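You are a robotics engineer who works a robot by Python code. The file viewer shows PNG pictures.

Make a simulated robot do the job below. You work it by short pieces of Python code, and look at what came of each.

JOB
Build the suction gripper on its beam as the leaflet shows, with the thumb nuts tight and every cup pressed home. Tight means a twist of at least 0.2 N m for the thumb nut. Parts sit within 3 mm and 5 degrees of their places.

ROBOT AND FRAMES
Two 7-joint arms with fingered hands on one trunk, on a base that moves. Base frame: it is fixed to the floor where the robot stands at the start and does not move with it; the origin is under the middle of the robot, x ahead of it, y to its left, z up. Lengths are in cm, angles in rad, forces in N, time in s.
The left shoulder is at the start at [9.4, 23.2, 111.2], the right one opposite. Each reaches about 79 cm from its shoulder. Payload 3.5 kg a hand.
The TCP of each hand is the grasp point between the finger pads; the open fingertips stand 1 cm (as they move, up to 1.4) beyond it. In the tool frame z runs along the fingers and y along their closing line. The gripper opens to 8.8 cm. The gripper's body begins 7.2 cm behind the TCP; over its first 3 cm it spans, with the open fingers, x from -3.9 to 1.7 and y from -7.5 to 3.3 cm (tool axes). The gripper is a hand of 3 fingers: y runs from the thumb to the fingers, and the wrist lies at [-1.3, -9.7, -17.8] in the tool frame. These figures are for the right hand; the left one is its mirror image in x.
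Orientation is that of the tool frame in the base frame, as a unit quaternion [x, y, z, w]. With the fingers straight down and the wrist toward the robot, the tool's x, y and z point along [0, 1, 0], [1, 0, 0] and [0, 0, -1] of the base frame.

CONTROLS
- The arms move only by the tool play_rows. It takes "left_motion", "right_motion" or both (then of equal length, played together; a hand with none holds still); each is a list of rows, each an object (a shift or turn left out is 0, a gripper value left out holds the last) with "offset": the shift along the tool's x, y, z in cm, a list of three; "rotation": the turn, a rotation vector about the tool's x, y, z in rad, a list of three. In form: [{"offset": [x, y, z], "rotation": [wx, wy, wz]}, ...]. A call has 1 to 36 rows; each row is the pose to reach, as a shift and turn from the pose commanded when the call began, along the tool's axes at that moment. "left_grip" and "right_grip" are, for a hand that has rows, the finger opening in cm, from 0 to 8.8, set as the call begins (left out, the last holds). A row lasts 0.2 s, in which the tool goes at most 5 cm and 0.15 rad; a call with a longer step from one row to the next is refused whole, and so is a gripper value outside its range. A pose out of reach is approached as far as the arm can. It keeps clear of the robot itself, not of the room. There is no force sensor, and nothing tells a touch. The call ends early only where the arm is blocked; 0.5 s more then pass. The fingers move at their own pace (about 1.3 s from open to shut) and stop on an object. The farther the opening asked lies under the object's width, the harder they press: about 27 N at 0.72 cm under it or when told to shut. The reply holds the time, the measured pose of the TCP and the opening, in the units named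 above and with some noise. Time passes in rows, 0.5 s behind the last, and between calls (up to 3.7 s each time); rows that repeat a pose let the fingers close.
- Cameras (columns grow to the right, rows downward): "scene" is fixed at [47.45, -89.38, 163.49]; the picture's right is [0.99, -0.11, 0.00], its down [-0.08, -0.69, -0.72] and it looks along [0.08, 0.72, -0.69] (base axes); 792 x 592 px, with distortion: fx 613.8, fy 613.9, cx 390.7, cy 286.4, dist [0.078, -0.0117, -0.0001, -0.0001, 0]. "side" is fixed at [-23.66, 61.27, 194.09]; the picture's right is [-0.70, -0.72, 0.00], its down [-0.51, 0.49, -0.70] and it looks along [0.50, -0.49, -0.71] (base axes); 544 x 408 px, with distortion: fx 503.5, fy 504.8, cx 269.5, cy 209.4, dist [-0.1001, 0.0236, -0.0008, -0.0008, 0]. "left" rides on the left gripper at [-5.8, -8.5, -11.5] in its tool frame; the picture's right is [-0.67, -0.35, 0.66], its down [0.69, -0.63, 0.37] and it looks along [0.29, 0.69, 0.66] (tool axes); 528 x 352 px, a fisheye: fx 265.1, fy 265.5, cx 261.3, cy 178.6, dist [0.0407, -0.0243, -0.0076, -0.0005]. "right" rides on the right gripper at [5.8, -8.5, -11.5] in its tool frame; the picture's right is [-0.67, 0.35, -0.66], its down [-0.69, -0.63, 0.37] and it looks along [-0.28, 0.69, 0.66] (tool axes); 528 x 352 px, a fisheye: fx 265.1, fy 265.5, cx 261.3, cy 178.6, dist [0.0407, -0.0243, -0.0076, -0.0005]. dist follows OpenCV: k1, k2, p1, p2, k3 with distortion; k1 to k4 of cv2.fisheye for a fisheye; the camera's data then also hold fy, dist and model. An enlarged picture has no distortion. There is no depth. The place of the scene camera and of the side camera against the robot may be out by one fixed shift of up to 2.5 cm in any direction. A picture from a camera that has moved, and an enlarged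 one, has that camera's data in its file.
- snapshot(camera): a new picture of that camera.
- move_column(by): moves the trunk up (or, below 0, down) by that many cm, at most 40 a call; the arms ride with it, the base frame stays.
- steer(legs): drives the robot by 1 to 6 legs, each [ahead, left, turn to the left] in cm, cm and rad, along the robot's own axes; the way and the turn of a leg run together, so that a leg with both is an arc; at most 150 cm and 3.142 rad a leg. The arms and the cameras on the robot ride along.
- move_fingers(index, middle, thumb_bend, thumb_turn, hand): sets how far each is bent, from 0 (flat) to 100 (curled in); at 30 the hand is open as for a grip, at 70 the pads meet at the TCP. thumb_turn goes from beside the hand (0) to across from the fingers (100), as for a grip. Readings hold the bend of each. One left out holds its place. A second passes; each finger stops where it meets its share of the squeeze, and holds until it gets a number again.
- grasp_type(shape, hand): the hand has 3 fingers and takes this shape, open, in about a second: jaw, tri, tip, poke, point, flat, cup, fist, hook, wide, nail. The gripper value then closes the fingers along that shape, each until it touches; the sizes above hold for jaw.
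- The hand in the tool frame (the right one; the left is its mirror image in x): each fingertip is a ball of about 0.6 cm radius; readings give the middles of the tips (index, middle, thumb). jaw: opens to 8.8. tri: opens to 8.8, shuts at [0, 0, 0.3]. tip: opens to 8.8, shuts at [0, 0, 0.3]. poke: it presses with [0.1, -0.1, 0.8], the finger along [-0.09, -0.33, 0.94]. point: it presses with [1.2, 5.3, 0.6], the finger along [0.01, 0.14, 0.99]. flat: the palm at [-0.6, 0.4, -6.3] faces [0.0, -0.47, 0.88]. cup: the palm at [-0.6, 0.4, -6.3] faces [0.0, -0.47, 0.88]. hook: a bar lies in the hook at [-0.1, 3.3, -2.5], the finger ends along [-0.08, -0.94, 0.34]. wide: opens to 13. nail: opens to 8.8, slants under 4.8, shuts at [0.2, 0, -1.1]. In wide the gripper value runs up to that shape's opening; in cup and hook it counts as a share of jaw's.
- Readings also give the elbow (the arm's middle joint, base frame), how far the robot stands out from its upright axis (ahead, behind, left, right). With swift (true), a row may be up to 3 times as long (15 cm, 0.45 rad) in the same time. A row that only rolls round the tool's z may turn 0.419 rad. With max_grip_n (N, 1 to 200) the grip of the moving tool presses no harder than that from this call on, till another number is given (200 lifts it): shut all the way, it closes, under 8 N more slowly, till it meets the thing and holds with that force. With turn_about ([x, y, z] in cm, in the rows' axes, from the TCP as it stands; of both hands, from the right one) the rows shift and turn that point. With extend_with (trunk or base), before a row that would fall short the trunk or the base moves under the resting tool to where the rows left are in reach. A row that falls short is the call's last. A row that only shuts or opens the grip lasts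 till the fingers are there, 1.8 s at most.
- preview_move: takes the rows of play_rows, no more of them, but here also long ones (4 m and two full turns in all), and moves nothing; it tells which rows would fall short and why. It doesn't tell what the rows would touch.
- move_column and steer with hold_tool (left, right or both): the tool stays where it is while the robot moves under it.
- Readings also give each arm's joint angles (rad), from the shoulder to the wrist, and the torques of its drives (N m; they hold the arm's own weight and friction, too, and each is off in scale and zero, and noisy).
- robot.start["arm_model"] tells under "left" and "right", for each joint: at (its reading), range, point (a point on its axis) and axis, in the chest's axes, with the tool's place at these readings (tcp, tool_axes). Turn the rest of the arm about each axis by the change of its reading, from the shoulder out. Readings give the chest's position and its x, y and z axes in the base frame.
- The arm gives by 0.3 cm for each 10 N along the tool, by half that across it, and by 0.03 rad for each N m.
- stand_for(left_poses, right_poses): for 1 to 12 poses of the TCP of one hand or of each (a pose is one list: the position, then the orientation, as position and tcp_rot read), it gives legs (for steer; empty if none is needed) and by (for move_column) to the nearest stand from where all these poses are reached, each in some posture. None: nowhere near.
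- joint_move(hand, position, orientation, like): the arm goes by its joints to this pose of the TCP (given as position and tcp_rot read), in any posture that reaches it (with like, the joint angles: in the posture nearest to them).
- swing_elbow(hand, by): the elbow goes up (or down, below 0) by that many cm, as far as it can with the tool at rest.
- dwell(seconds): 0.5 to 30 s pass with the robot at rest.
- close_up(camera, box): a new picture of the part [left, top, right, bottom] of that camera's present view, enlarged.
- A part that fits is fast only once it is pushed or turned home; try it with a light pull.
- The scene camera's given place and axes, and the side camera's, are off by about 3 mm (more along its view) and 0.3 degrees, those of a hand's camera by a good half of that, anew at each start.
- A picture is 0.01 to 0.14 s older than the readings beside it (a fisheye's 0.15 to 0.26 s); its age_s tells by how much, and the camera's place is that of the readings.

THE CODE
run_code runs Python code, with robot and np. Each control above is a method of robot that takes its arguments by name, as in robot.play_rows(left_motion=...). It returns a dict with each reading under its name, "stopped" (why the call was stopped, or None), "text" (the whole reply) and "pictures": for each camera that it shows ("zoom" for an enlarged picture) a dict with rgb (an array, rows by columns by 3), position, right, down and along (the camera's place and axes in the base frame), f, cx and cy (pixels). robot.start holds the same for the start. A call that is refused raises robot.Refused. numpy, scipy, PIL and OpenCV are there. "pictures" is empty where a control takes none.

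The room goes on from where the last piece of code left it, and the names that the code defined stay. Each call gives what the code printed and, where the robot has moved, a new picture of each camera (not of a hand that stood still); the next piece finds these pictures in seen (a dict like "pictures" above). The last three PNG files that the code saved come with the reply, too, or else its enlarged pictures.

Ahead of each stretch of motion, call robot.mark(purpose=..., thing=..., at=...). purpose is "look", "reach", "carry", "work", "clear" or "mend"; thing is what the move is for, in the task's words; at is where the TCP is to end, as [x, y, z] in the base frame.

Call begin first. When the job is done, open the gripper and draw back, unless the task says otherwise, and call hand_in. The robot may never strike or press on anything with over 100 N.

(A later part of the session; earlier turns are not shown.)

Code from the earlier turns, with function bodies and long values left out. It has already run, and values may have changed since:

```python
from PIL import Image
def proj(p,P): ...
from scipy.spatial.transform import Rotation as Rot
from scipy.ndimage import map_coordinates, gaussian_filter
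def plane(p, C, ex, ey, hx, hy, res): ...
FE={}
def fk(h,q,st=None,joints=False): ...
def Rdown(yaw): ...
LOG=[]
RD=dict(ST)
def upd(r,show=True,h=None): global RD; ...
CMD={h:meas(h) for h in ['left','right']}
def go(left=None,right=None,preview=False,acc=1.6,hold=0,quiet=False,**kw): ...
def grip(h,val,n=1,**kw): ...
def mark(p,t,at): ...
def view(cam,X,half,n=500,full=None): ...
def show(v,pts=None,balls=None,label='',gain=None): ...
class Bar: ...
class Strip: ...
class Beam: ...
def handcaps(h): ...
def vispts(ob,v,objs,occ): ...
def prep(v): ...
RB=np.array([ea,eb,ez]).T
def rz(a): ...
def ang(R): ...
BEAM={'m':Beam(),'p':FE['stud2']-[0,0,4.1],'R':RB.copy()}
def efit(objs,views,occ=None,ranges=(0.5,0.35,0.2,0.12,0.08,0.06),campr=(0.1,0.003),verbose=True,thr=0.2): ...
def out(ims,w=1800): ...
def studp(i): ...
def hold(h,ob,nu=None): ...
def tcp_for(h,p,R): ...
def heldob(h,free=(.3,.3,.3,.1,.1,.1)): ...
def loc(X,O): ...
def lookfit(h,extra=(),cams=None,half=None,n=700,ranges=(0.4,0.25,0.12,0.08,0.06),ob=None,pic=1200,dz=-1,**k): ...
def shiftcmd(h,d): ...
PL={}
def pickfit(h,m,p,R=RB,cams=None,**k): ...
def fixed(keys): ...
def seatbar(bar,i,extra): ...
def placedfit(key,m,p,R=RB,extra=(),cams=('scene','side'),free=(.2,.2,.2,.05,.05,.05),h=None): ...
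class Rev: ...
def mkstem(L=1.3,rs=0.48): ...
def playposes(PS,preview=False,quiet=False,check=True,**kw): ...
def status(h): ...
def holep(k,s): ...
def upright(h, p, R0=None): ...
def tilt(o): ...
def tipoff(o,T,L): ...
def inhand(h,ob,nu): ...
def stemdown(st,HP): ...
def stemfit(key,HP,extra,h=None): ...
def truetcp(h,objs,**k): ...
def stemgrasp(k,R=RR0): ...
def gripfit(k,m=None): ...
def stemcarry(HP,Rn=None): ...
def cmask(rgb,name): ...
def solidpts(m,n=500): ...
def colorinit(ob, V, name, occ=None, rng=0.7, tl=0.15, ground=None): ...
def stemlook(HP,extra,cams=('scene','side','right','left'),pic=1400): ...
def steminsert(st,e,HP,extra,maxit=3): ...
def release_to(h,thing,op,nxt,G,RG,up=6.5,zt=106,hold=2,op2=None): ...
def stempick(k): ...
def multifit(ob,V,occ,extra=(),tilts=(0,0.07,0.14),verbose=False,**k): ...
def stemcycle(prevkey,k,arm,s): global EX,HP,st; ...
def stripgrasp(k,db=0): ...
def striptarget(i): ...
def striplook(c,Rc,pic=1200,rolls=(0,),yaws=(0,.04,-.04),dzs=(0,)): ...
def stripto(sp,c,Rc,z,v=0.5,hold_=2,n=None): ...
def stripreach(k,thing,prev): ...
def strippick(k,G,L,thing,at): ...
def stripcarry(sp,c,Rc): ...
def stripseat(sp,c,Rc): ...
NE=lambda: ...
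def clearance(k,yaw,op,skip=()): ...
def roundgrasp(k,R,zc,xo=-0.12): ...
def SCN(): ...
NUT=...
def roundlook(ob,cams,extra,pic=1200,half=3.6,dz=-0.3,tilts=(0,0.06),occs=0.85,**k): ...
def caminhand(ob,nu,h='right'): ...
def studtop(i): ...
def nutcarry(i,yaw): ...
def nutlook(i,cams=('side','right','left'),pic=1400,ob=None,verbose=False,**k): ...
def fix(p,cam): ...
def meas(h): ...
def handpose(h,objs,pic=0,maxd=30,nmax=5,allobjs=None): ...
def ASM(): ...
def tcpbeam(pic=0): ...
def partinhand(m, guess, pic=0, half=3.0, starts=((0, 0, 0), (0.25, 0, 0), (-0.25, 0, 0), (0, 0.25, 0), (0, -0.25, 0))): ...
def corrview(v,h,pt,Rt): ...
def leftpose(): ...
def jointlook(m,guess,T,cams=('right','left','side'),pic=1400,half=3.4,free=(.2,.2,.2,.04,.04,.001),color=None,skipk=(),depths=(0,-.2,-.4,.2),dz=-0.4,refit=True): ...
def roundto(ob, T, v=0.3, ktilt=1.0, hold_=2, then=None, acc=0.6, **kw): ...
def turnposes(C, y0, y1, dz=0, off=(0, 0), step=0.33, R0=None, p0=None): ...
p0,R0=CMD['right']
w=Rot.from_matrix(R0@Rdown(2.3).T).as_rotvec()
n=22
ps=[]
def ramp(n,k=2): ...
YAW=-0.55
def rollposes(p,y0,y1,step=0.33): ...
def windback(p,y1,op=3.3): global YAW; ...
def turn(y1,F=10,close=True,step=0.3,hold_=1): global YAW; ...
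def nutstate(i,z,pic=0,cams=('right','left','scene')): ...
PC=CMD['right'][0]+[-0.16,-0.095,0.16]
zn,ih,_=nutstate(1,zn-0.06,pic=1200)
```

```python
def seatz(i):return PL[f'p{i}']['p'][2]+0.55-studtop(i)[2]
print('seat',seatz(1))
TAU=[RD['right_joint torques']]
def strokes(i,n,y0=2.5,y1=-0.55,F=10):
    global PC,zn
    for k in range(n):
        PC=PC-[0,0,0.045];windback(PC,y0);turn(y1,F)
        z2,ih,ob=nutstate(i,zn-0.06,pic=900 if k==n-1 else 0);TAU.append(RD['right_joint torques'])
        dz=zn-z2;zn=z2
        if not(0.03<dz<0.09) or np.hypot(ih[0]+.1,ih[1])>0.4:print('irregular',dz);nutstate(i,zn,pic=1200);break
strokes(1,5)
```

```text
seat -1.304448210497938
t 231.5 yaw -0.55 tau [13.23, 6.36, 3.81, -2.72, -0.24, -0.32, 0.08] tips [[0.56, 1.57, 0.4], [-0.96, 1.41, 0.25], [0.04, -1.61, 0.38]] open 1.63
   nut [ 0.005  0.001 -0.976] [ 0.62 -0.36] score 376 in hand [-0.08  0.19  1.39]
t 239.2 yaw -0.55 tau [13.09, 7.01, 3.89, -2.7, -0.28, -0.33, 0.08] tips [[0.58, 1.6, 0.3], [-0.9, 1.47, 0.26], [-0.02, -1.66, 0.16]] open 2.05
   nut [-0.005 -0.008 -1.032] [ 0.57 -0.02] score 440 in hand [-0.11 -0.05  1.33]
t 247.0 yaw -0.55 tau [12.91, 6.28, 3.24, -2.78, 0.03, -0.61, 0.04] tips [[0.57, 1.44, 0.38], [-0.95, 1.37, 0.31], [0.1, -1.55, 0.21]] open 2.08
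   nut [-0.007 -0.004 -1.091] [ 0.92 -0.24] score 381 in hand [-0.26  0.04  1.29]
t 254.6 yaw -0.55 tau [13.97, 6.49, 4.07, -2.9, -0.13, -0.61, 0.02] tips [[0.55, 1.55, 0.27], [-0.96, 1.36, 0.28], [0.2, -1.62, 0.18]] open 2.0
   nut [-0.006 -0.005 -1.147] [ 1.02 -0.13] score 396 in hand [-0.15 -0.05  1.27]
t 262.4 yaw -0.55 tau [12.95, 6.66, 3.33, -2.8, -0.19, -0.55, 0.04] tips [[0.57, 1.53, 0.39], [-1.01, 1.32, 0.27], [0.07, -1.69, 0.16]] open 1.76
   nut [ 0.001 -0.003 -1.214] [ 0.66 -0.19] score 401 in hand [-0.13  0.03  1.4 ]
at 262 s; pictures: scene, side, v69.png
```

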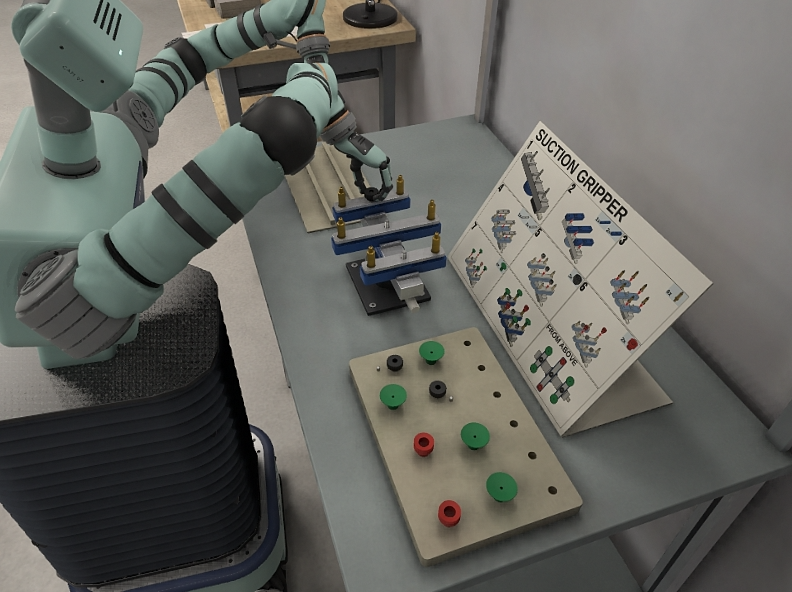

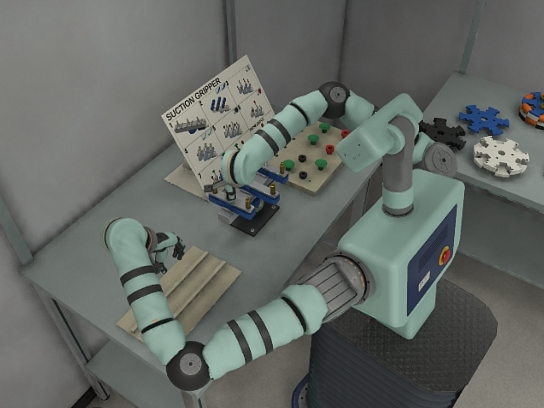

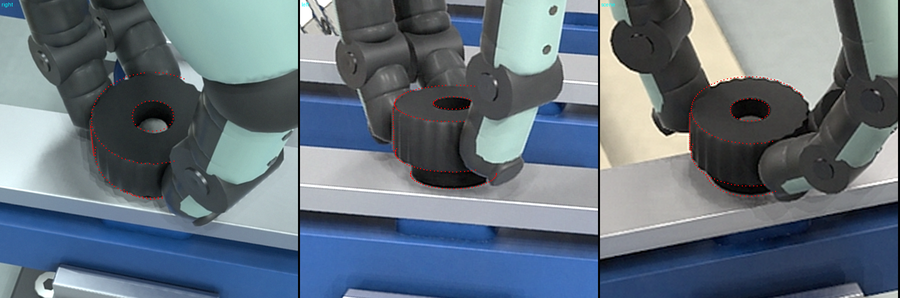

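```python
def wrench(base,tau=None,C=None):
    q=np.array(RD['right_joint angles']);p,R=fk('right',q,RD);J=np.zeros((6,7))
    for j in range(7):
        dq=np.zeros(7);dq[j]=1e-4;p2,R2=fk('right',q+dq,RD);J[:3,j]=(p2-p)/1e-4/100;J[3:,j]=Rot.from_matrix(R2@R.T).as_rotvec()/1e-4
    d=np.array(RD['right_joint torques'] if tau is None else tau)-np.array(base);s=np.array([.35,.35,.3,.3,.07,.07,.035]);pr=np.array([6,6,10,.08,.08,1.])
    A=J.T/s[:,None];Cv=np.linalg.inv(A.T@A+np.diag(1/pr**2));w=Cv@A.T@(d/s)
    return w.round(2),np.sqrt(np.diag(Cv)).round(2)
BASE=np.mean(TAU[1:],0);print(BASE,[wrench(BASE,t)[0][5] for t in TAU])
strokes(1,1,F=12);print(wrench(BASE))
```

```text
[13.23   6.56   3.668 -2.78  -0.162 -0.484  0.052] [np.float64(0.03), np.float64(0.01), np.float64(0.02), np.float64(-0.05), np.float64(0.01), np.float64(0.01)]
t 270.9 yaw -0.55 tau [13.08, 6.97, 3.88, -3.29, -0.32, -0.64, 0.05] tips [[0.57, 1.61, 0.32], [-0.9, 1.45, 0.33], [0.06, -1.59, 0.2]] open 1.85
   nut [ 0.002 -0.004 -1.275] [ 0.43 -0.14] score 406 in hand [-0.14 -0.02  1.29]
(array([ 0.71, -0.21,  0.63, -0.01,  0.02,  0.01]), array([0.55, 0.59, 0.63, 0.08, 0.07, 0.06]))
at 271 s; pictures: scene, side, v70.png
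```

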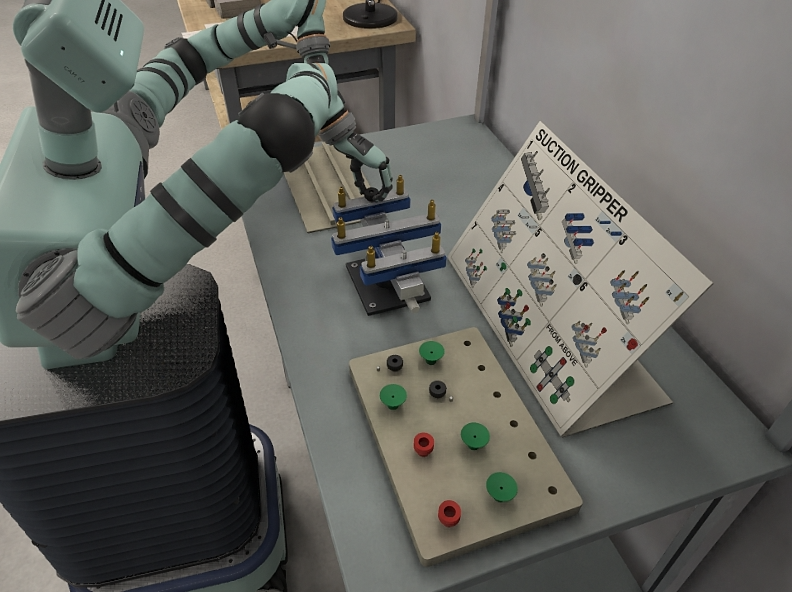

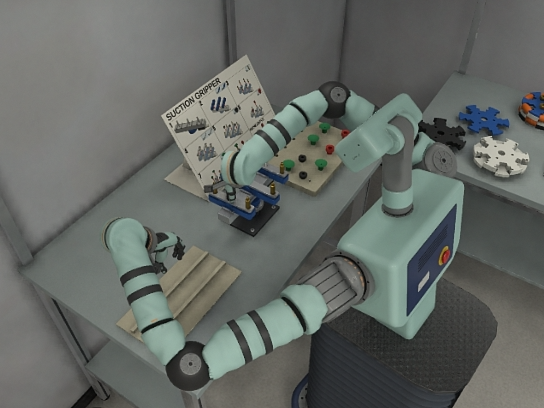

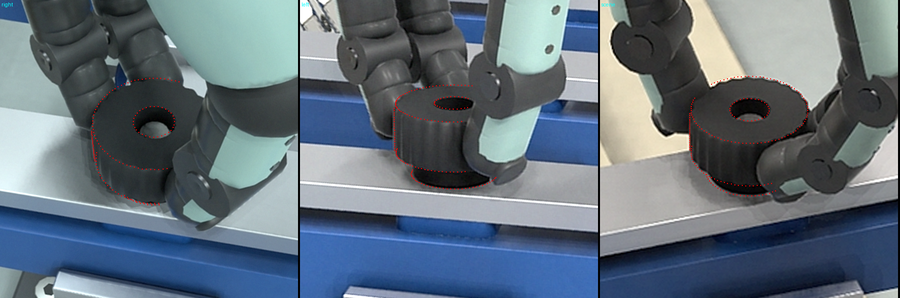

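```python
TAU.append(RD['right_joint torques']);BASE=np.mean(TAU[1:-1],0)
windback(PC,1.2);turn(-0.55,F=18,step=0.2);print(wrench(BASE))
zn,ih,ob=nutstate(1,zn-0.03,pic=1200)
```

```text
t 277.6 yaw -0.55 tau [13.19, 7.76, 2.77, -3.57, -0.42, -1.02, 0.11] tips [[0.69, 1.4, 0.31], [-0.87, 1.41, 0.25], [-0.13, -1.63, 0.27]] open 1.76
(array([ 1.44, -2.39,  0.87, -0.01,  0.01, -0.1 ]), array([0.55, 0.59, 0.63, 0.08, 0.07, 0.06]))
   nut [ 0.004 -0.004 -1.311] [ 0.43 -0.51] score 368 in hand [-0.22 -0.05  1.61]
at 278 s; pictures: scene, side, v71.png
```

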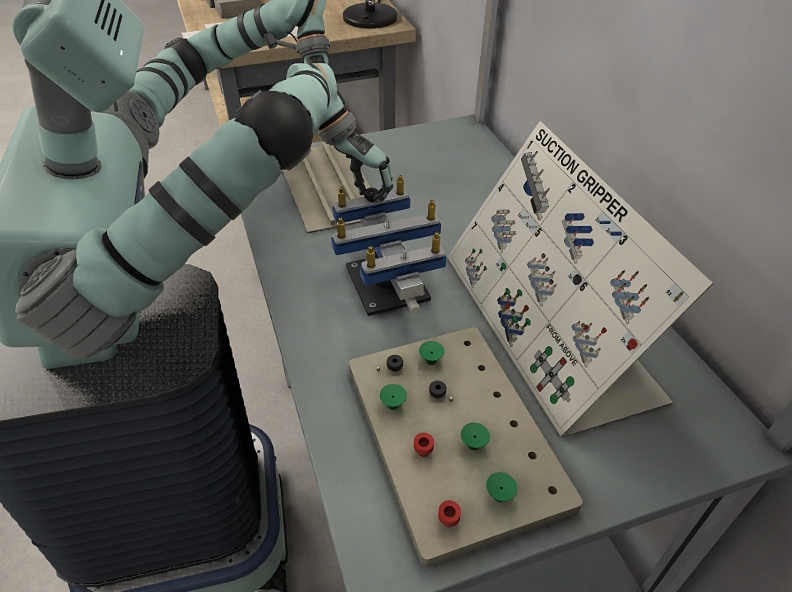

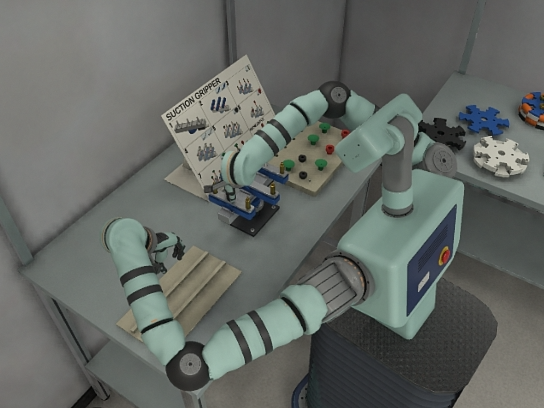

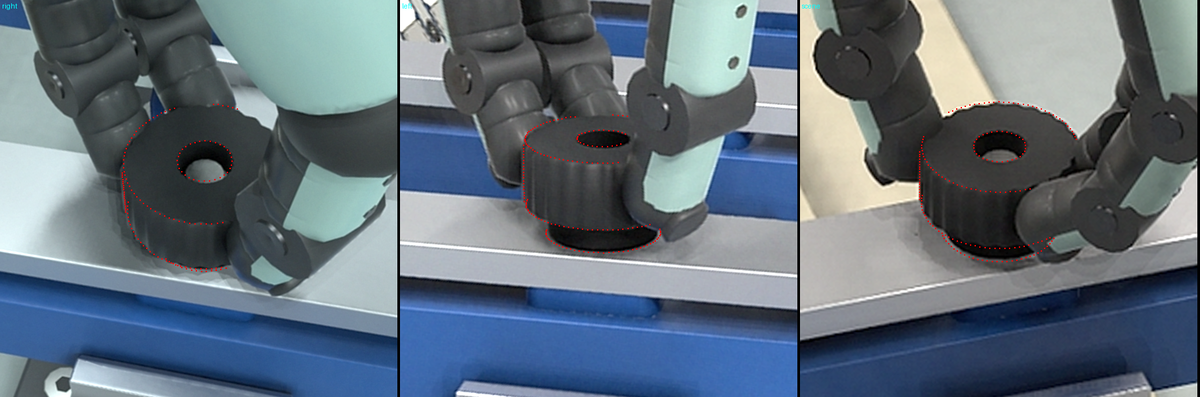

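```python
PC=PC+[-0.03,-0.06,-0.15]
windback(PC,0.25);turn(-0.55,F=20,step=0.14);print(wrench(BASE))
zn,ih,ob=nutstate(1,zn-0.01,pic=1200)
```

```text
t 283.0 yaw -0.55 tau [12.13, 6.77, 2.25, -2.56, -0.03, -0.69, 0.16] tips [[0.85, 1.51, 0.37], [-0.93, 1.49, 0.35], [-0.35, -1.55, 0.23]] open 1.56
(array([ 0.74, -2.22, -2.28, -0.01, -0.02, -0.19]), array([0.55, 0.59, 0.63, 0.08, 0.07, 0.06]))
   nut [ 0.009 -0.021 -1.309] [ 0.53 -0.09] score 430 in hand [-0.08  0.03  1.37]
at 283 s; pictures: scene, side, v72.png
```

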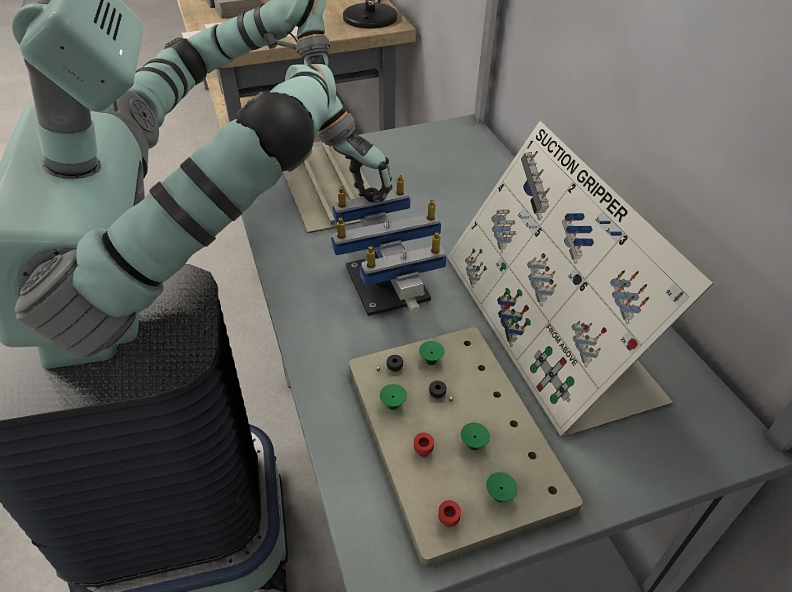

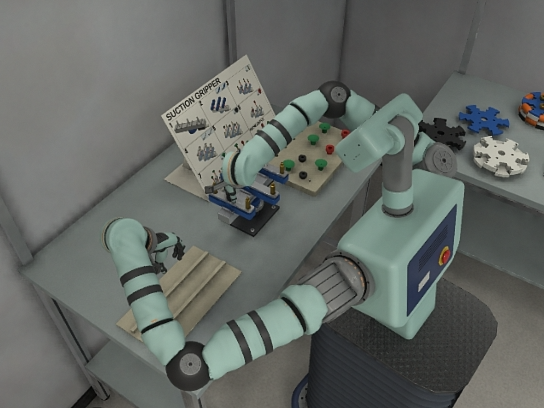

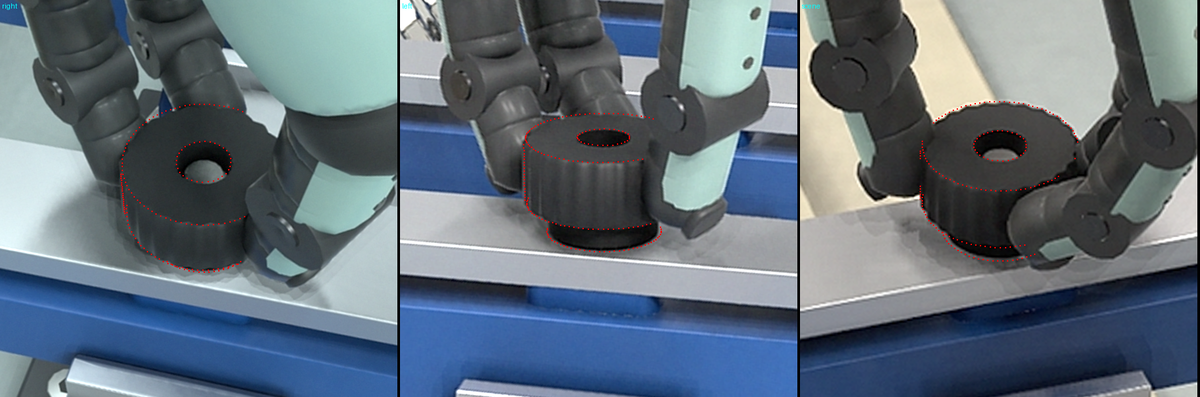

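```python
def knurl(i,cam='scene',z=None):
    # phase of the knurl along the nut's top rim, in degrees (mod one tooth)
    C=studtop(i)+[0,0,(zn if z is None else z)+1.63];v=view(cam,C,2.0,600);t=np.radians(np.arange(0,360,1.0));g=v['rgb'].astype(float).mean(-1)
    rows=[]
    for r,dz in[(1.27,0),(1.27,-.2),(1.27,-.4),(1.27,-.6),(1.27,-.8)]:
        u=proj(v,C+np.c_[r*np.cos(t),r*np.sin(t),np.full(len(t),dz)]);rows.append(map_coordinates(g,[u[:,1],u[:,0]],order=1))
    return np.array(rows),v
k0,v0=knurl(1);k0l,v0l=knurl(1,'left')
windback(PC,0.35);turn(-0.55,F=200,step=0.12);print(wrench(BASE))
k1,v1=knurl(1);k1l,v1l=knurl(1,'left')
upd(robot.dwell(seconds=0.5));print(RD['right_joint torques'],wrench(BASE))
out([show(v,gain=3) for v in(v0,v1,v0l,v1l)],1600)
```

```text
t 289.5 yaw -0.55 tau [13.37, 6.15, 4.7, -5.02, -1.23, 0.27, 0.43] tips [[-0.07, 1.55, 0.32], [-0.9, 0.95, 0.04], [-0.39, -1.39, 0.09]] open 1.62
(array([ 5.79,  8.25, -1.3 , -0.  ,  0.02, -0.12]), array([0.55, 0.59, 0.63, 0.08, 0.07, 0.06]))
[13.44, 5.9, 4.74, -5.2, -1.44, 0.59, 0.51] (array([ 7.12, 10.58, -2.27,  0.01,  0.02, -0.12]), array([0.55, 0.59, 0.63, 0.08, 0.07, 0.06]))
at 290 s; pictures: scene, right, side, v73.png
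```

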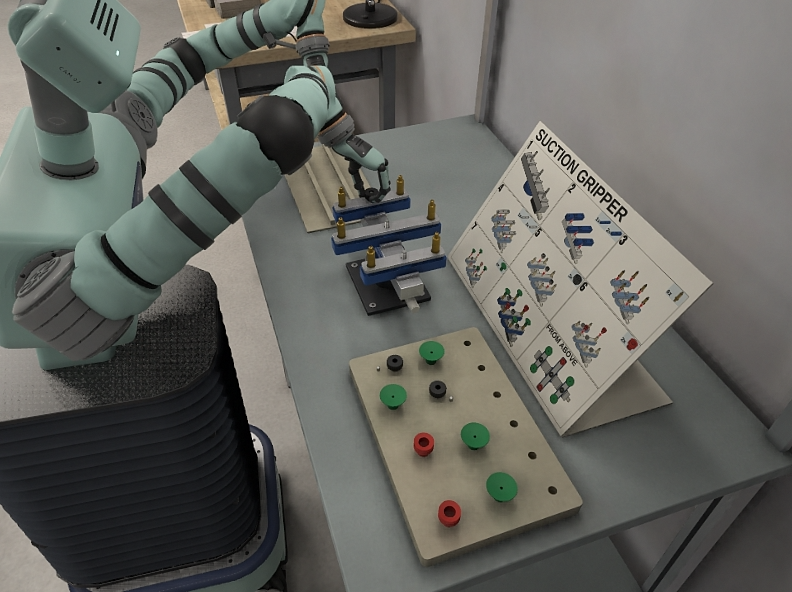

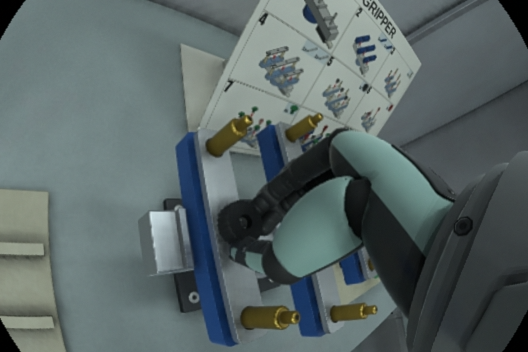

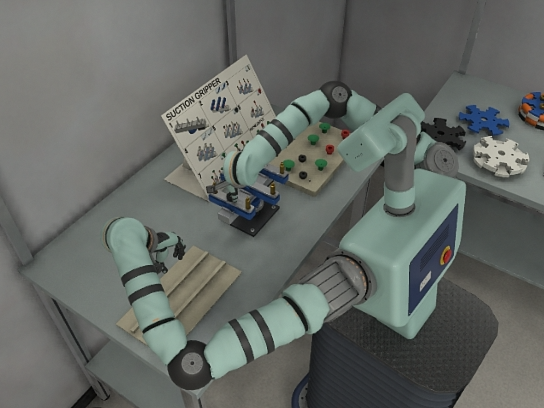

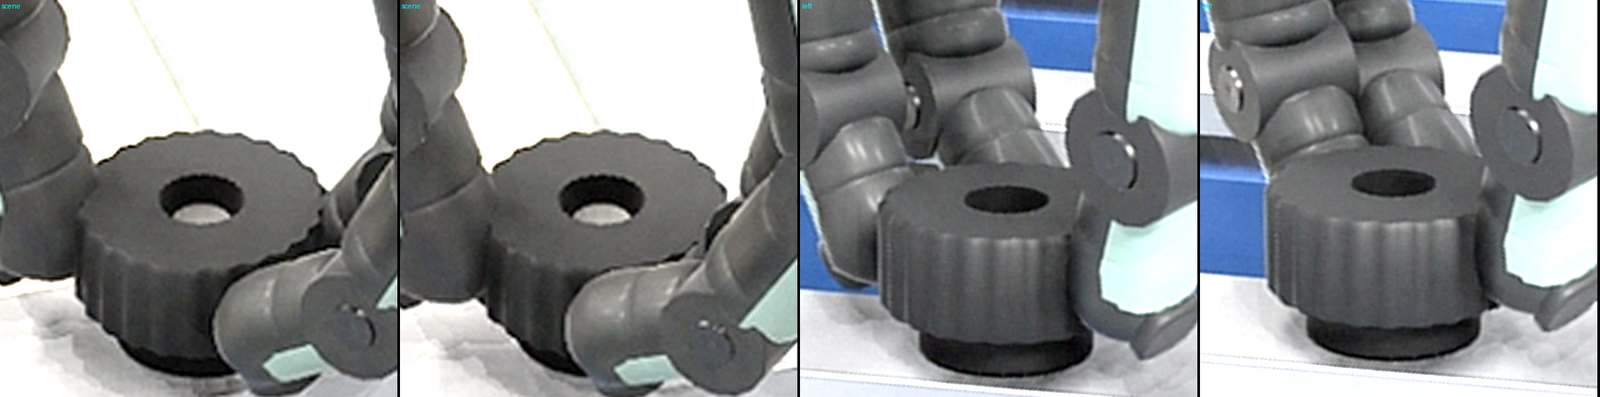

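```python
grip('right',3.3)
print(RD['right_joint torques'],wrench(BASE))
def ringsig(v,C,rs=(1.22,1.25,1.28,1.31)):
    t=np.radians(np.arange(0,360,0.5));g=np.log(v['rgb'].astype(float).mean(-1)+10);o=[]
    for r in rs:
        u=proj(v,C+np.c_[r*np.cos(t),r*np.sin(t),0*t]);o.append(map_coordinates(g,[u[:,1],u[:,0]],order=1))
    return t,np.mean(o,0)
v=view('scene',FE['n2'],2,600);t,s=ringsig(v,FE['n2']);print([(n,round(abs((s*np.exp(-1j*n*t)).mean()),3)) for n in range(20,31)])
def phase(v,C,N=24):
    t,s=ringsig(v,C);s=s-gaussian_filter(s,30/2.,mode='wrap');z=gaussian_filter((s*np.exp(-1j*N*t)).real,25,mode='wrap')+1j*gaussian_filter((s*np.exp(-1j*N*t)).imag,25,mode='wrap')
    Z=z.mean();return round(float(np.degrees(-np.angle(Z))/N%(360/N)),2),round(abs(Z),3),round(abs(Z)/np.abs(z).mean(),2)
C=studtop(1)+[0,0,-1.31+1.63];v2=view('scene',C,2,600);pt,Rt=tcpbeam();v3=corrview(view('right',C,2,600),'right',pt,Rt)
print([phase(x,C) for x in(v0,v1,v2,v3)])
out([Image.fromarray(np.clip(plane(x,C,[1,0,0],[0,-1,0],1.6,1.6,0.008)*2.5,0,255).astype(np.uint8)) for x in(v0,v1,v2,v3)],1600)
```

```text
right t 291.3 pos [54.6   0.13 99.76] err [-0.2  -0.14 -0.06] [ 2. -3.  3.] open 3.52 q [ 2.35  0.26 -1.73  1.39  2.27 -1.9   2.78] tips [[0.4, 2.24, 0.31], [-0.88, 2.37, 0.32], [0.0, -2.4, 0.22]]
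[12.86, 6.83, 3.68, -3.08, -0.41, -0.34, 0.09] (array([ 1.58,  1.34, -0.98,  0.02,  0.02,  0.03]), array([0.55, 0.59, 0.63, 0.08, 0.07, 0.06]))
[(20, np.float64(0.025)), (21, np.float64(0.017)), (22, np.float64(0.036)), (23, np.float64(0.061)), (24, np.float64(0.03)), (25, np.float64(0.005)), (26, np.float64(0.011)), (27, np.float64(0.003)), (28, np.float64(0.005)), (29, np.float64(0.003)), (30, np.float64(0.002))]
[(8.74, np.float64(0.028), np.float64(0.41)), (12.13, np.float64(0.029), np.float64(0.52)), (12.08, np.float64(0.023), np.float64(0.28)), (2.43, np.float64(0.012), np.float64(0.23))]
at 291 s; pictures: scene, right, side, v74.png
```

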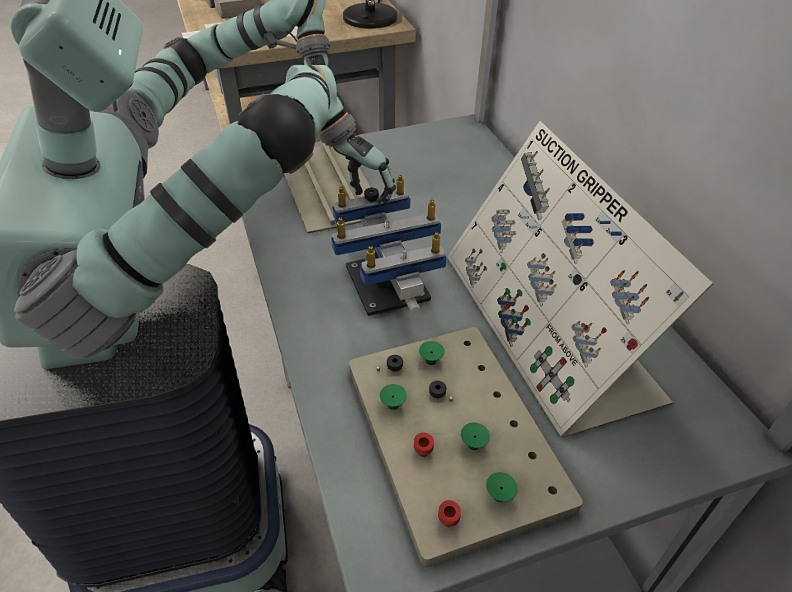

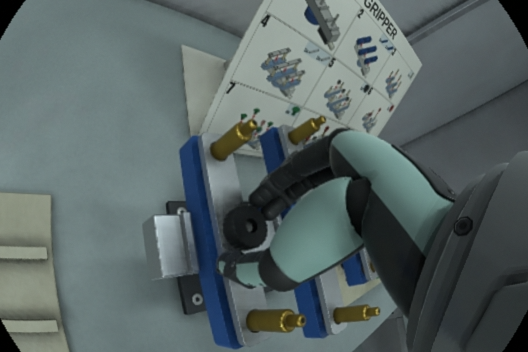

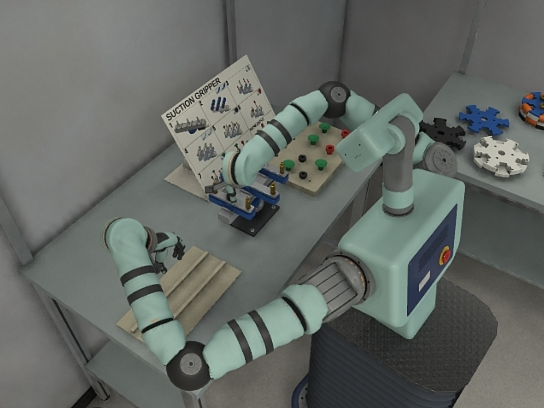

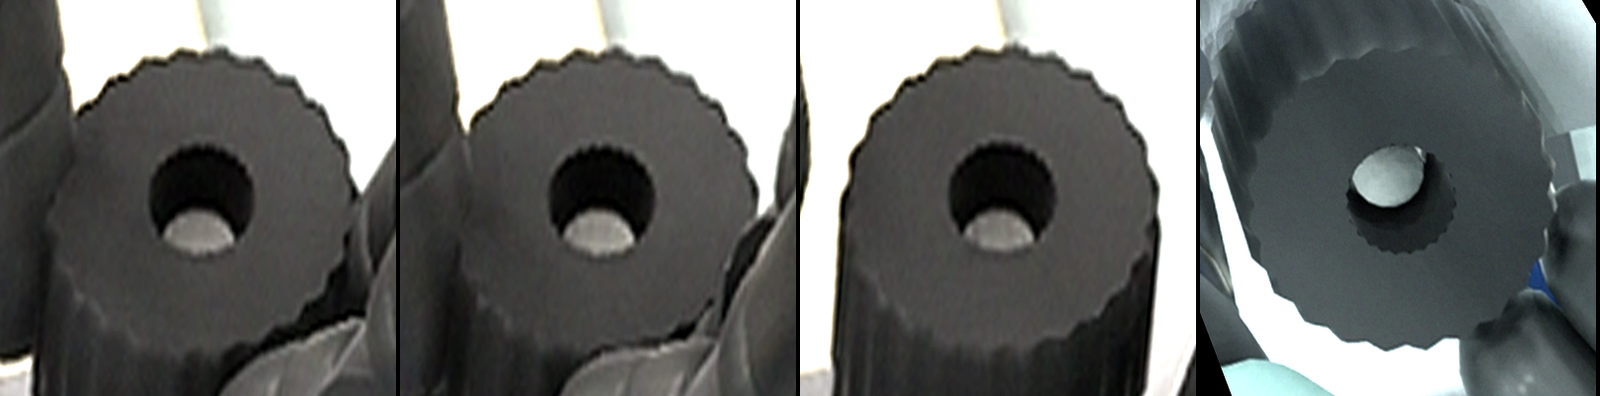

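```python
def phase(v,C,N=23,arc=(20,160)):
    t,s=ringsig(v,C);s=s-gaussian_filter(s,16,mode='wrap');d=v['position']-C;a0=np.arctan2(-d[1],-d[0])
    w=np.clip(np.cos(t-a0)-0.35,0,1)**0.5;Z=(w*s*np.exp(-1j*N*t)).sum()/w.sum()
    return round(float(np.degrees(-np.angle(Z))/N%(360/N)),2),round(float(abs(Z)),3)
def nutphase(i,cam='scene'):
    C=studtop(i)+[0,0,seatz(i)+1.63];return phase(view(cam,C,2,600),C)
print([phase(x,C) for x in(v0,v1,v2)])
zn,ih,ob=nutstate(1,-1.31)
PC=PC+Rdown(-0.55)@np.array([ih[0]+0.2,ih[1],0])*0.8;print(ih)
windback(PC,-0.08)
zn,ih,ob=nutstate(1,-1.31);print(nutphase(1))
grip('right',0,max_grip_n=200,quiet=True);print(RD['right_joint torques'],RD['right_fingertips'],nutphase(1))
turn(-0.55,close=False,step=0.12,hold_=0);print(wrench(BASE),nutphase(1))
zn,ih,ob=nutstate(1,-1.31,pic=1200)
```

```text
[(11.74, 0.066), (13.07, 0.05), (13.37, 0.086)]
   nut [ 0.01  -0.    -1.295] [ 0.36 -0.19] score 507 in hand [ 0.17 -0.14  1.13]
[ 0.167 -0.141  1.131]
   nut [ 0.009  0.013 -1.299] [ 0.5  -0.29] score 564 in hand [-0.11  0.03  1.22]
(13.45, 0.08)
[12.83, 6.06, 4.47, -2.57, -0.32, -0.38, 0.02] [[0.56, 1.47, 0.31], [-0.86, 1.45, 0.25], [0.04, -1.52, 0.19]] (14.02, 0.045)
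t 296.1 yaw -0.55 tau [13.18, 5.63, 4.0, -1.97, 0.9, -0.23, 0.15] tips [[0.19, 1.48, 0.32], [-0.85, 1.55, 0.23], [-0.62, -1.48, 0.26]] open 1.66
(array([-5.05, -1.5 ,  0.04, -0.  ,  0.02, -0.33]), array([0.55, 0.59, 0.63, 0.08, 0.07, 0.06])) (9.34, 0.051)
   nut [ 0.01  -0.005 -1.311] [ 0.59 -0.32] score 417 in hand [-0.41  0.05  1.23]
at 296 s; pictures: scene, right, side, v75.png
```

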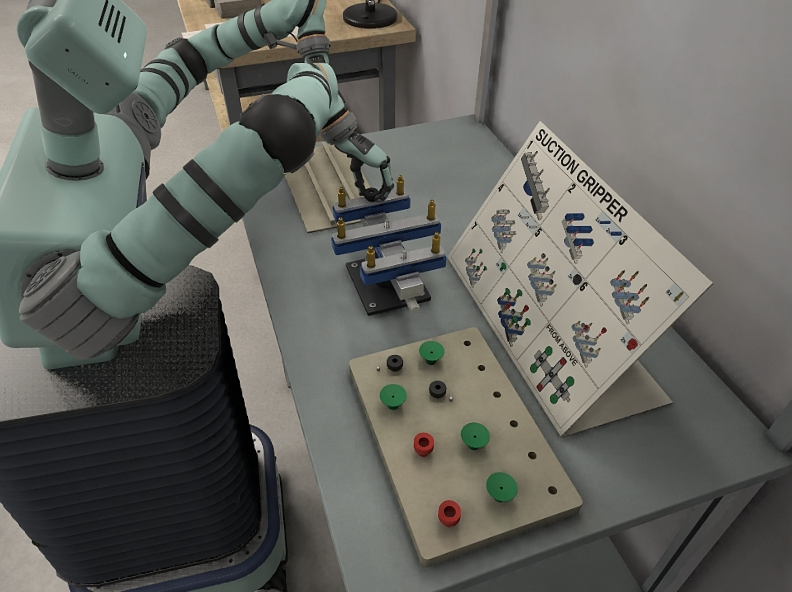

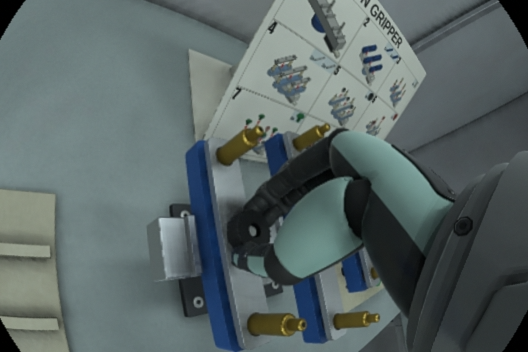

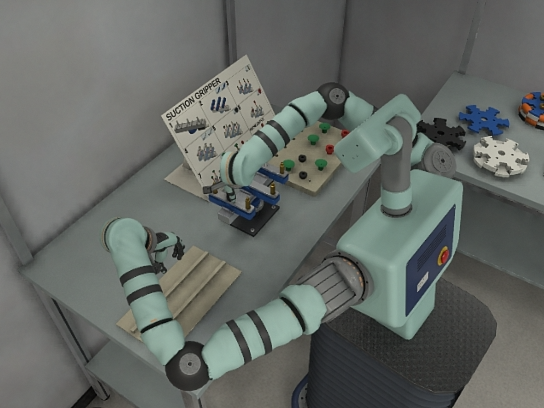

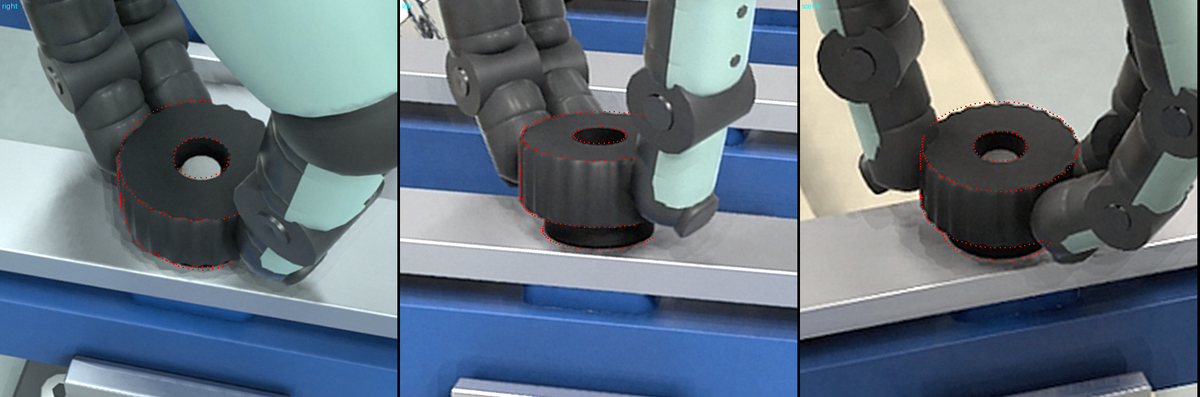

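```python
ts=[RD['right_joint torques']]
for k in range(2):
    upd(robot.dwell(seconds=0.5));ts.append(RD['right_joint torques']);print(ts[-1],wrench(BASE)[0],nutphase(1))
print(wrench(BASE,np.mean(ts,0)))
Image.new('RGB',(8,8)).save('nil2.png')
```

```text
[12.9, 6.05, 4.53, -1.65, 0.85, -0.04, 0.13] [-4.83 -0.62 -0.19  0.05  0.05 -0.26] (7.94, 0.045)
[14.34, 2.14, 7.31, 0.87, 2.53, 0.8, -0.29] [-15.64   0.84   1.41   0.02   0.02  -0.01] (8.16, 0.036)
(array([-8.51, -0.41,  0.42,  0.02,  0.03, -0.2 ]), array([0.55, 0.59, 0.63, 0.08, 0.07, 0.06]))
at 297 s; pictures: scene, right, side, nil2.png
```

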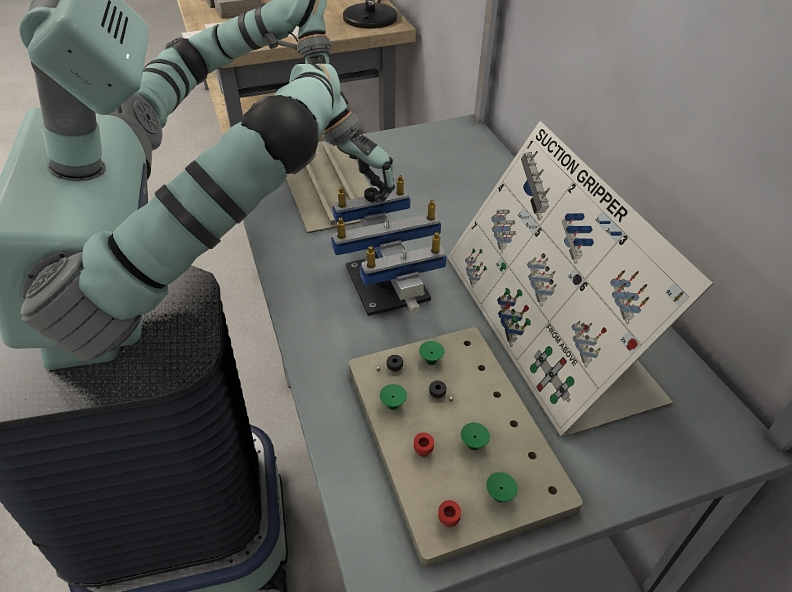

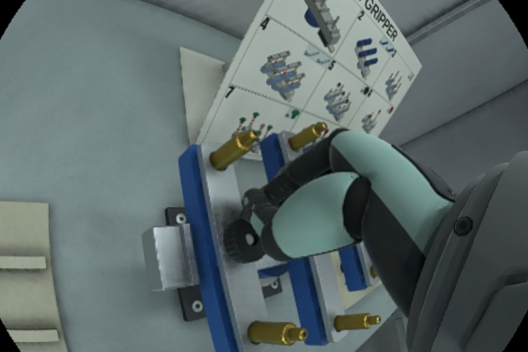

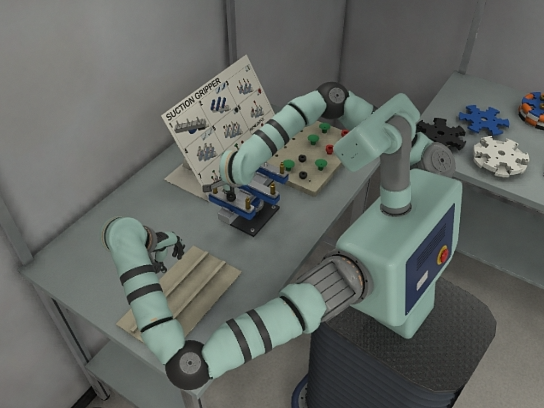

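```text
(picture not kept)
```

```python
print(RD['right_fingertips'],RD['right_bend'],RD['right_opening'])
pt,Rt=tcpbeam();C=studtop(1)+[0,0,-0.5];print(Rt.T@(C-pt),pt-CMD['right'][0])
out([show(view(c,C,4,500),gain=2) for c in['scene','side','right','left']],1800)
```

```text
[[0.08, 0.89, 0.12], [-0.91, 0.89, 0.09], [0.9, 1.19, -0.94]] [70.0, 68.0, 80.0, 98.0] 1.44
[-0.532 -0.614  0.284] [ 0.725 -0.247 -0.219]
at 298 s; pictures: v76.png
```

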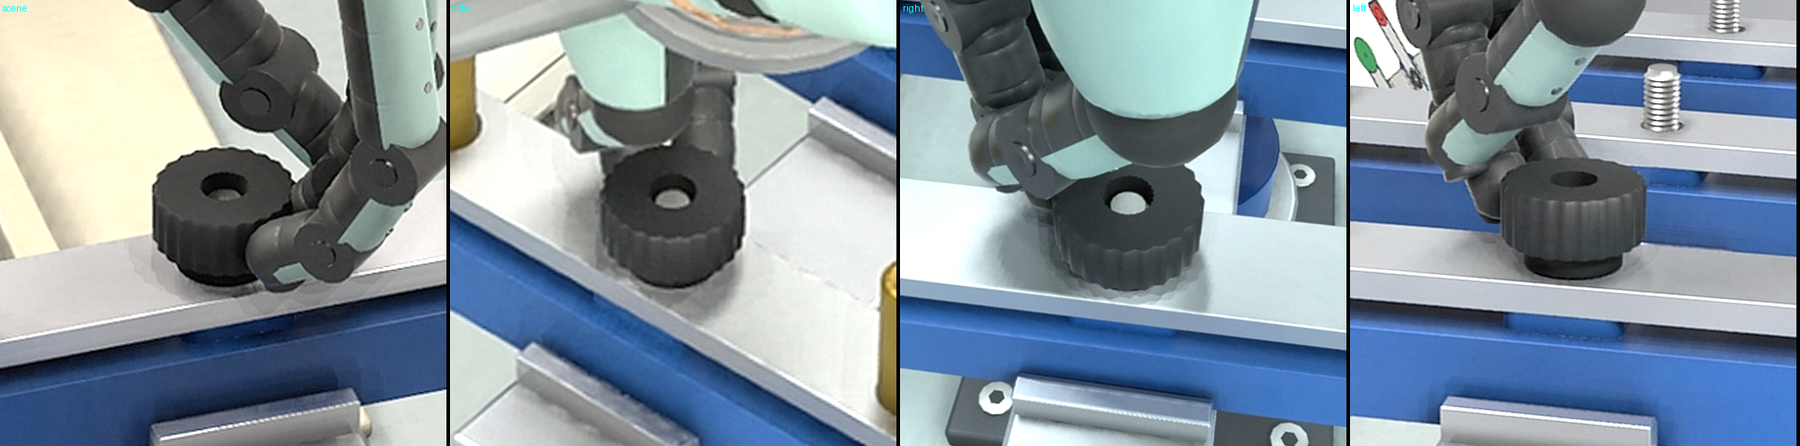

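```python
mark('mend','thumb nut',PC)
upd(robot.move_fingers(index=55,middle=54,hand='right'))
go(right=[(PC+[0,0,1.5],Rdown(-0.45),1.0)],quiet=True)
playposes({'right':[(PC+[0,0,1.5],Rdown(y)) for y in(-0.4,-0.28,-0.15,-0.03,0.05)]+[(PC+[0,0,z],Rdown(0.05)) for z in(1.1,0.6,0.2,0,0,0)]},right_grip=3.4);YAW=0.05
zn,ih,ob=nutstate(1,-1.31,pic=900);print(nutphase(1))
```

```text
right t 302.3 pos [54.61  0.49 99.78] err [-0.24 -0.09 -0.04] [-4. -4.  5.] open 3.18 q [ 2.17  0.46 -1.52  1.65  1.84 -1.73  2.28] tips [[0.5, 2.23, 0.29], [-0.98, 2.28, 0.27], [0.04, -2.32, 0.32]]
   nut [ 0.024  0.027 -1.298] [ 0.12 -0.42] score 583 in hand [-0.2   0.07  1.35]
(8.13, 0.061)
at 302 s; pictures: scene, right, side, v77.png
```

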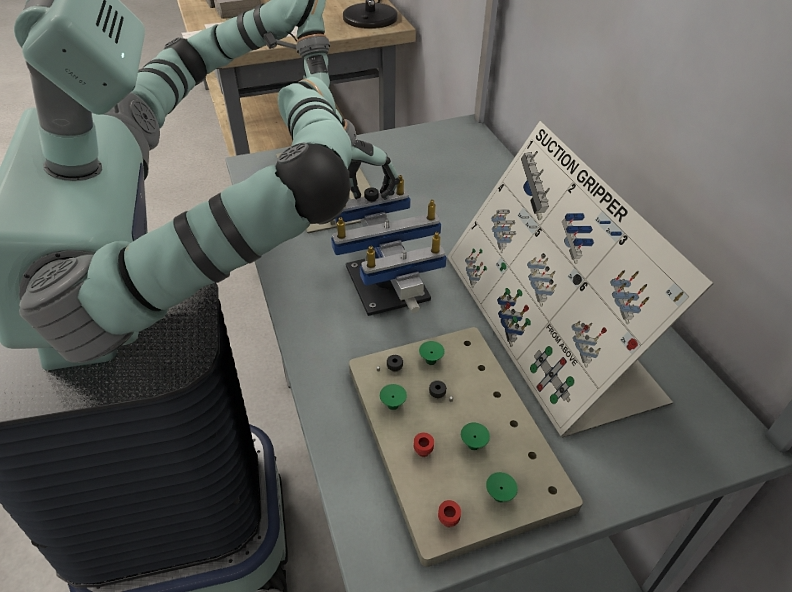

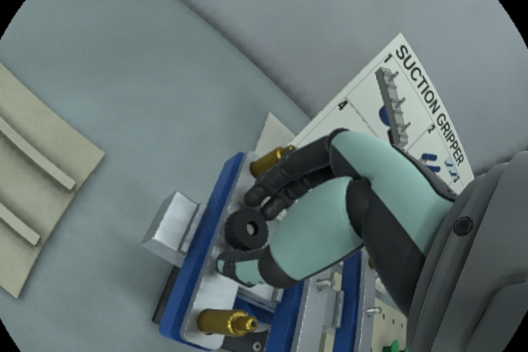

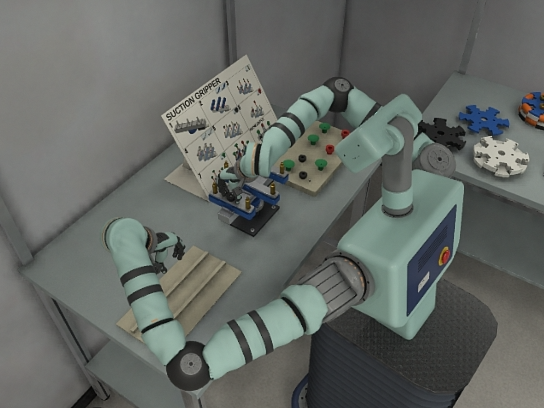

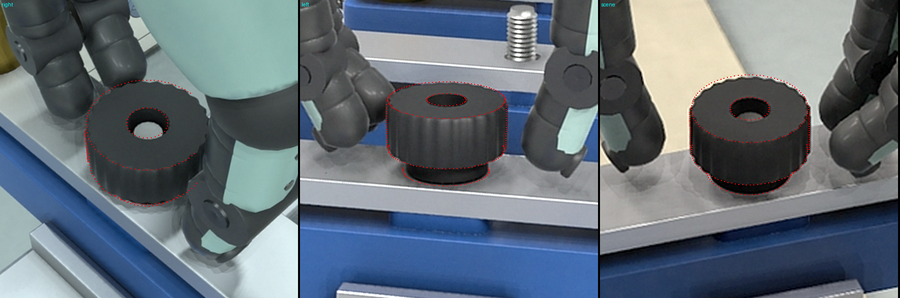

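```python
def nuttorque(base,ih):
    w,sd=wrench(base);r=-(meas('right')[1]@np.array([ih[0],ih[1],0]))/100;return round(float(w[5]+r[0]*w[1]-r[1]*w[0]),2),w
def bite(i,y1,base,shift=(-0.2,0,0.08),b=(65,65,65)):
    global YAW
    mark('work','thumb nut',CMD['right'][0]);ph0=nutphase(i)
    upd(robot.move_fingers(index=b[0],middle=b[1],thumb_bend=b[2],hand='right'));print(RD['right_bend'],RD['right_fingertips'])
    p,_=CMD['right'];n=int(np.ceil(abs(y1-YAW)/0.135));d=Rdown(y1)@np.array(shift)
    playposes({'right':[(p+d*t,Rdown(YAW+(y1-YAW)*t)) for t in np.arange(1,n+1)/n]},quiet=True,max_grip_n=200);YAW=y1
    z,ih,ob=nutstate(i,seatz(i),pic=900);M,w=nuttorque(base,ih)
    print('twist',M,w,'tau',RD['right_joint torques'],'phase',ph0,'->',nutphase(i),RD['right_bend'],RD['right_fingertips'])
    grip('right',3.3,quiet=True);print('released',wrench(base)[0],nutphase(i));return M
M=bite(1,-0.55,BASE)
```

```text
[60.0, 61.0, 65.0, 100.0] [[0.61, 1.55, 0.54], [-0.8, 1.49, 0.54], [0.13, -1.63, 0.28]]
   nut [ 0.048 -0.022 -1.31 ] [-0.88  0.02] score 406 in hand [ 0.   -0.08  1.36]
twist -0.05 [ 3.82  3.88 -1.38  0.02 -0.01 -0.05] tau [12.8, 6.85, 4.0, -3.6, -0.85, -0.16, 0.27] phase (8.08, 0.061) -> (7.33, 0.013) [59.0, 62.0, 64.0, 100.0] [[0.73, 1.56, 0.49], [-0.95, 1.36, 0.5], [-0.2, -1.45, 0.22]]
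released [ 2.09  1.59 -1.74  0.01  0.02  0.02] (7.88, 0.062)
at 307 s; pictures: scene, right, side, v78.png
```

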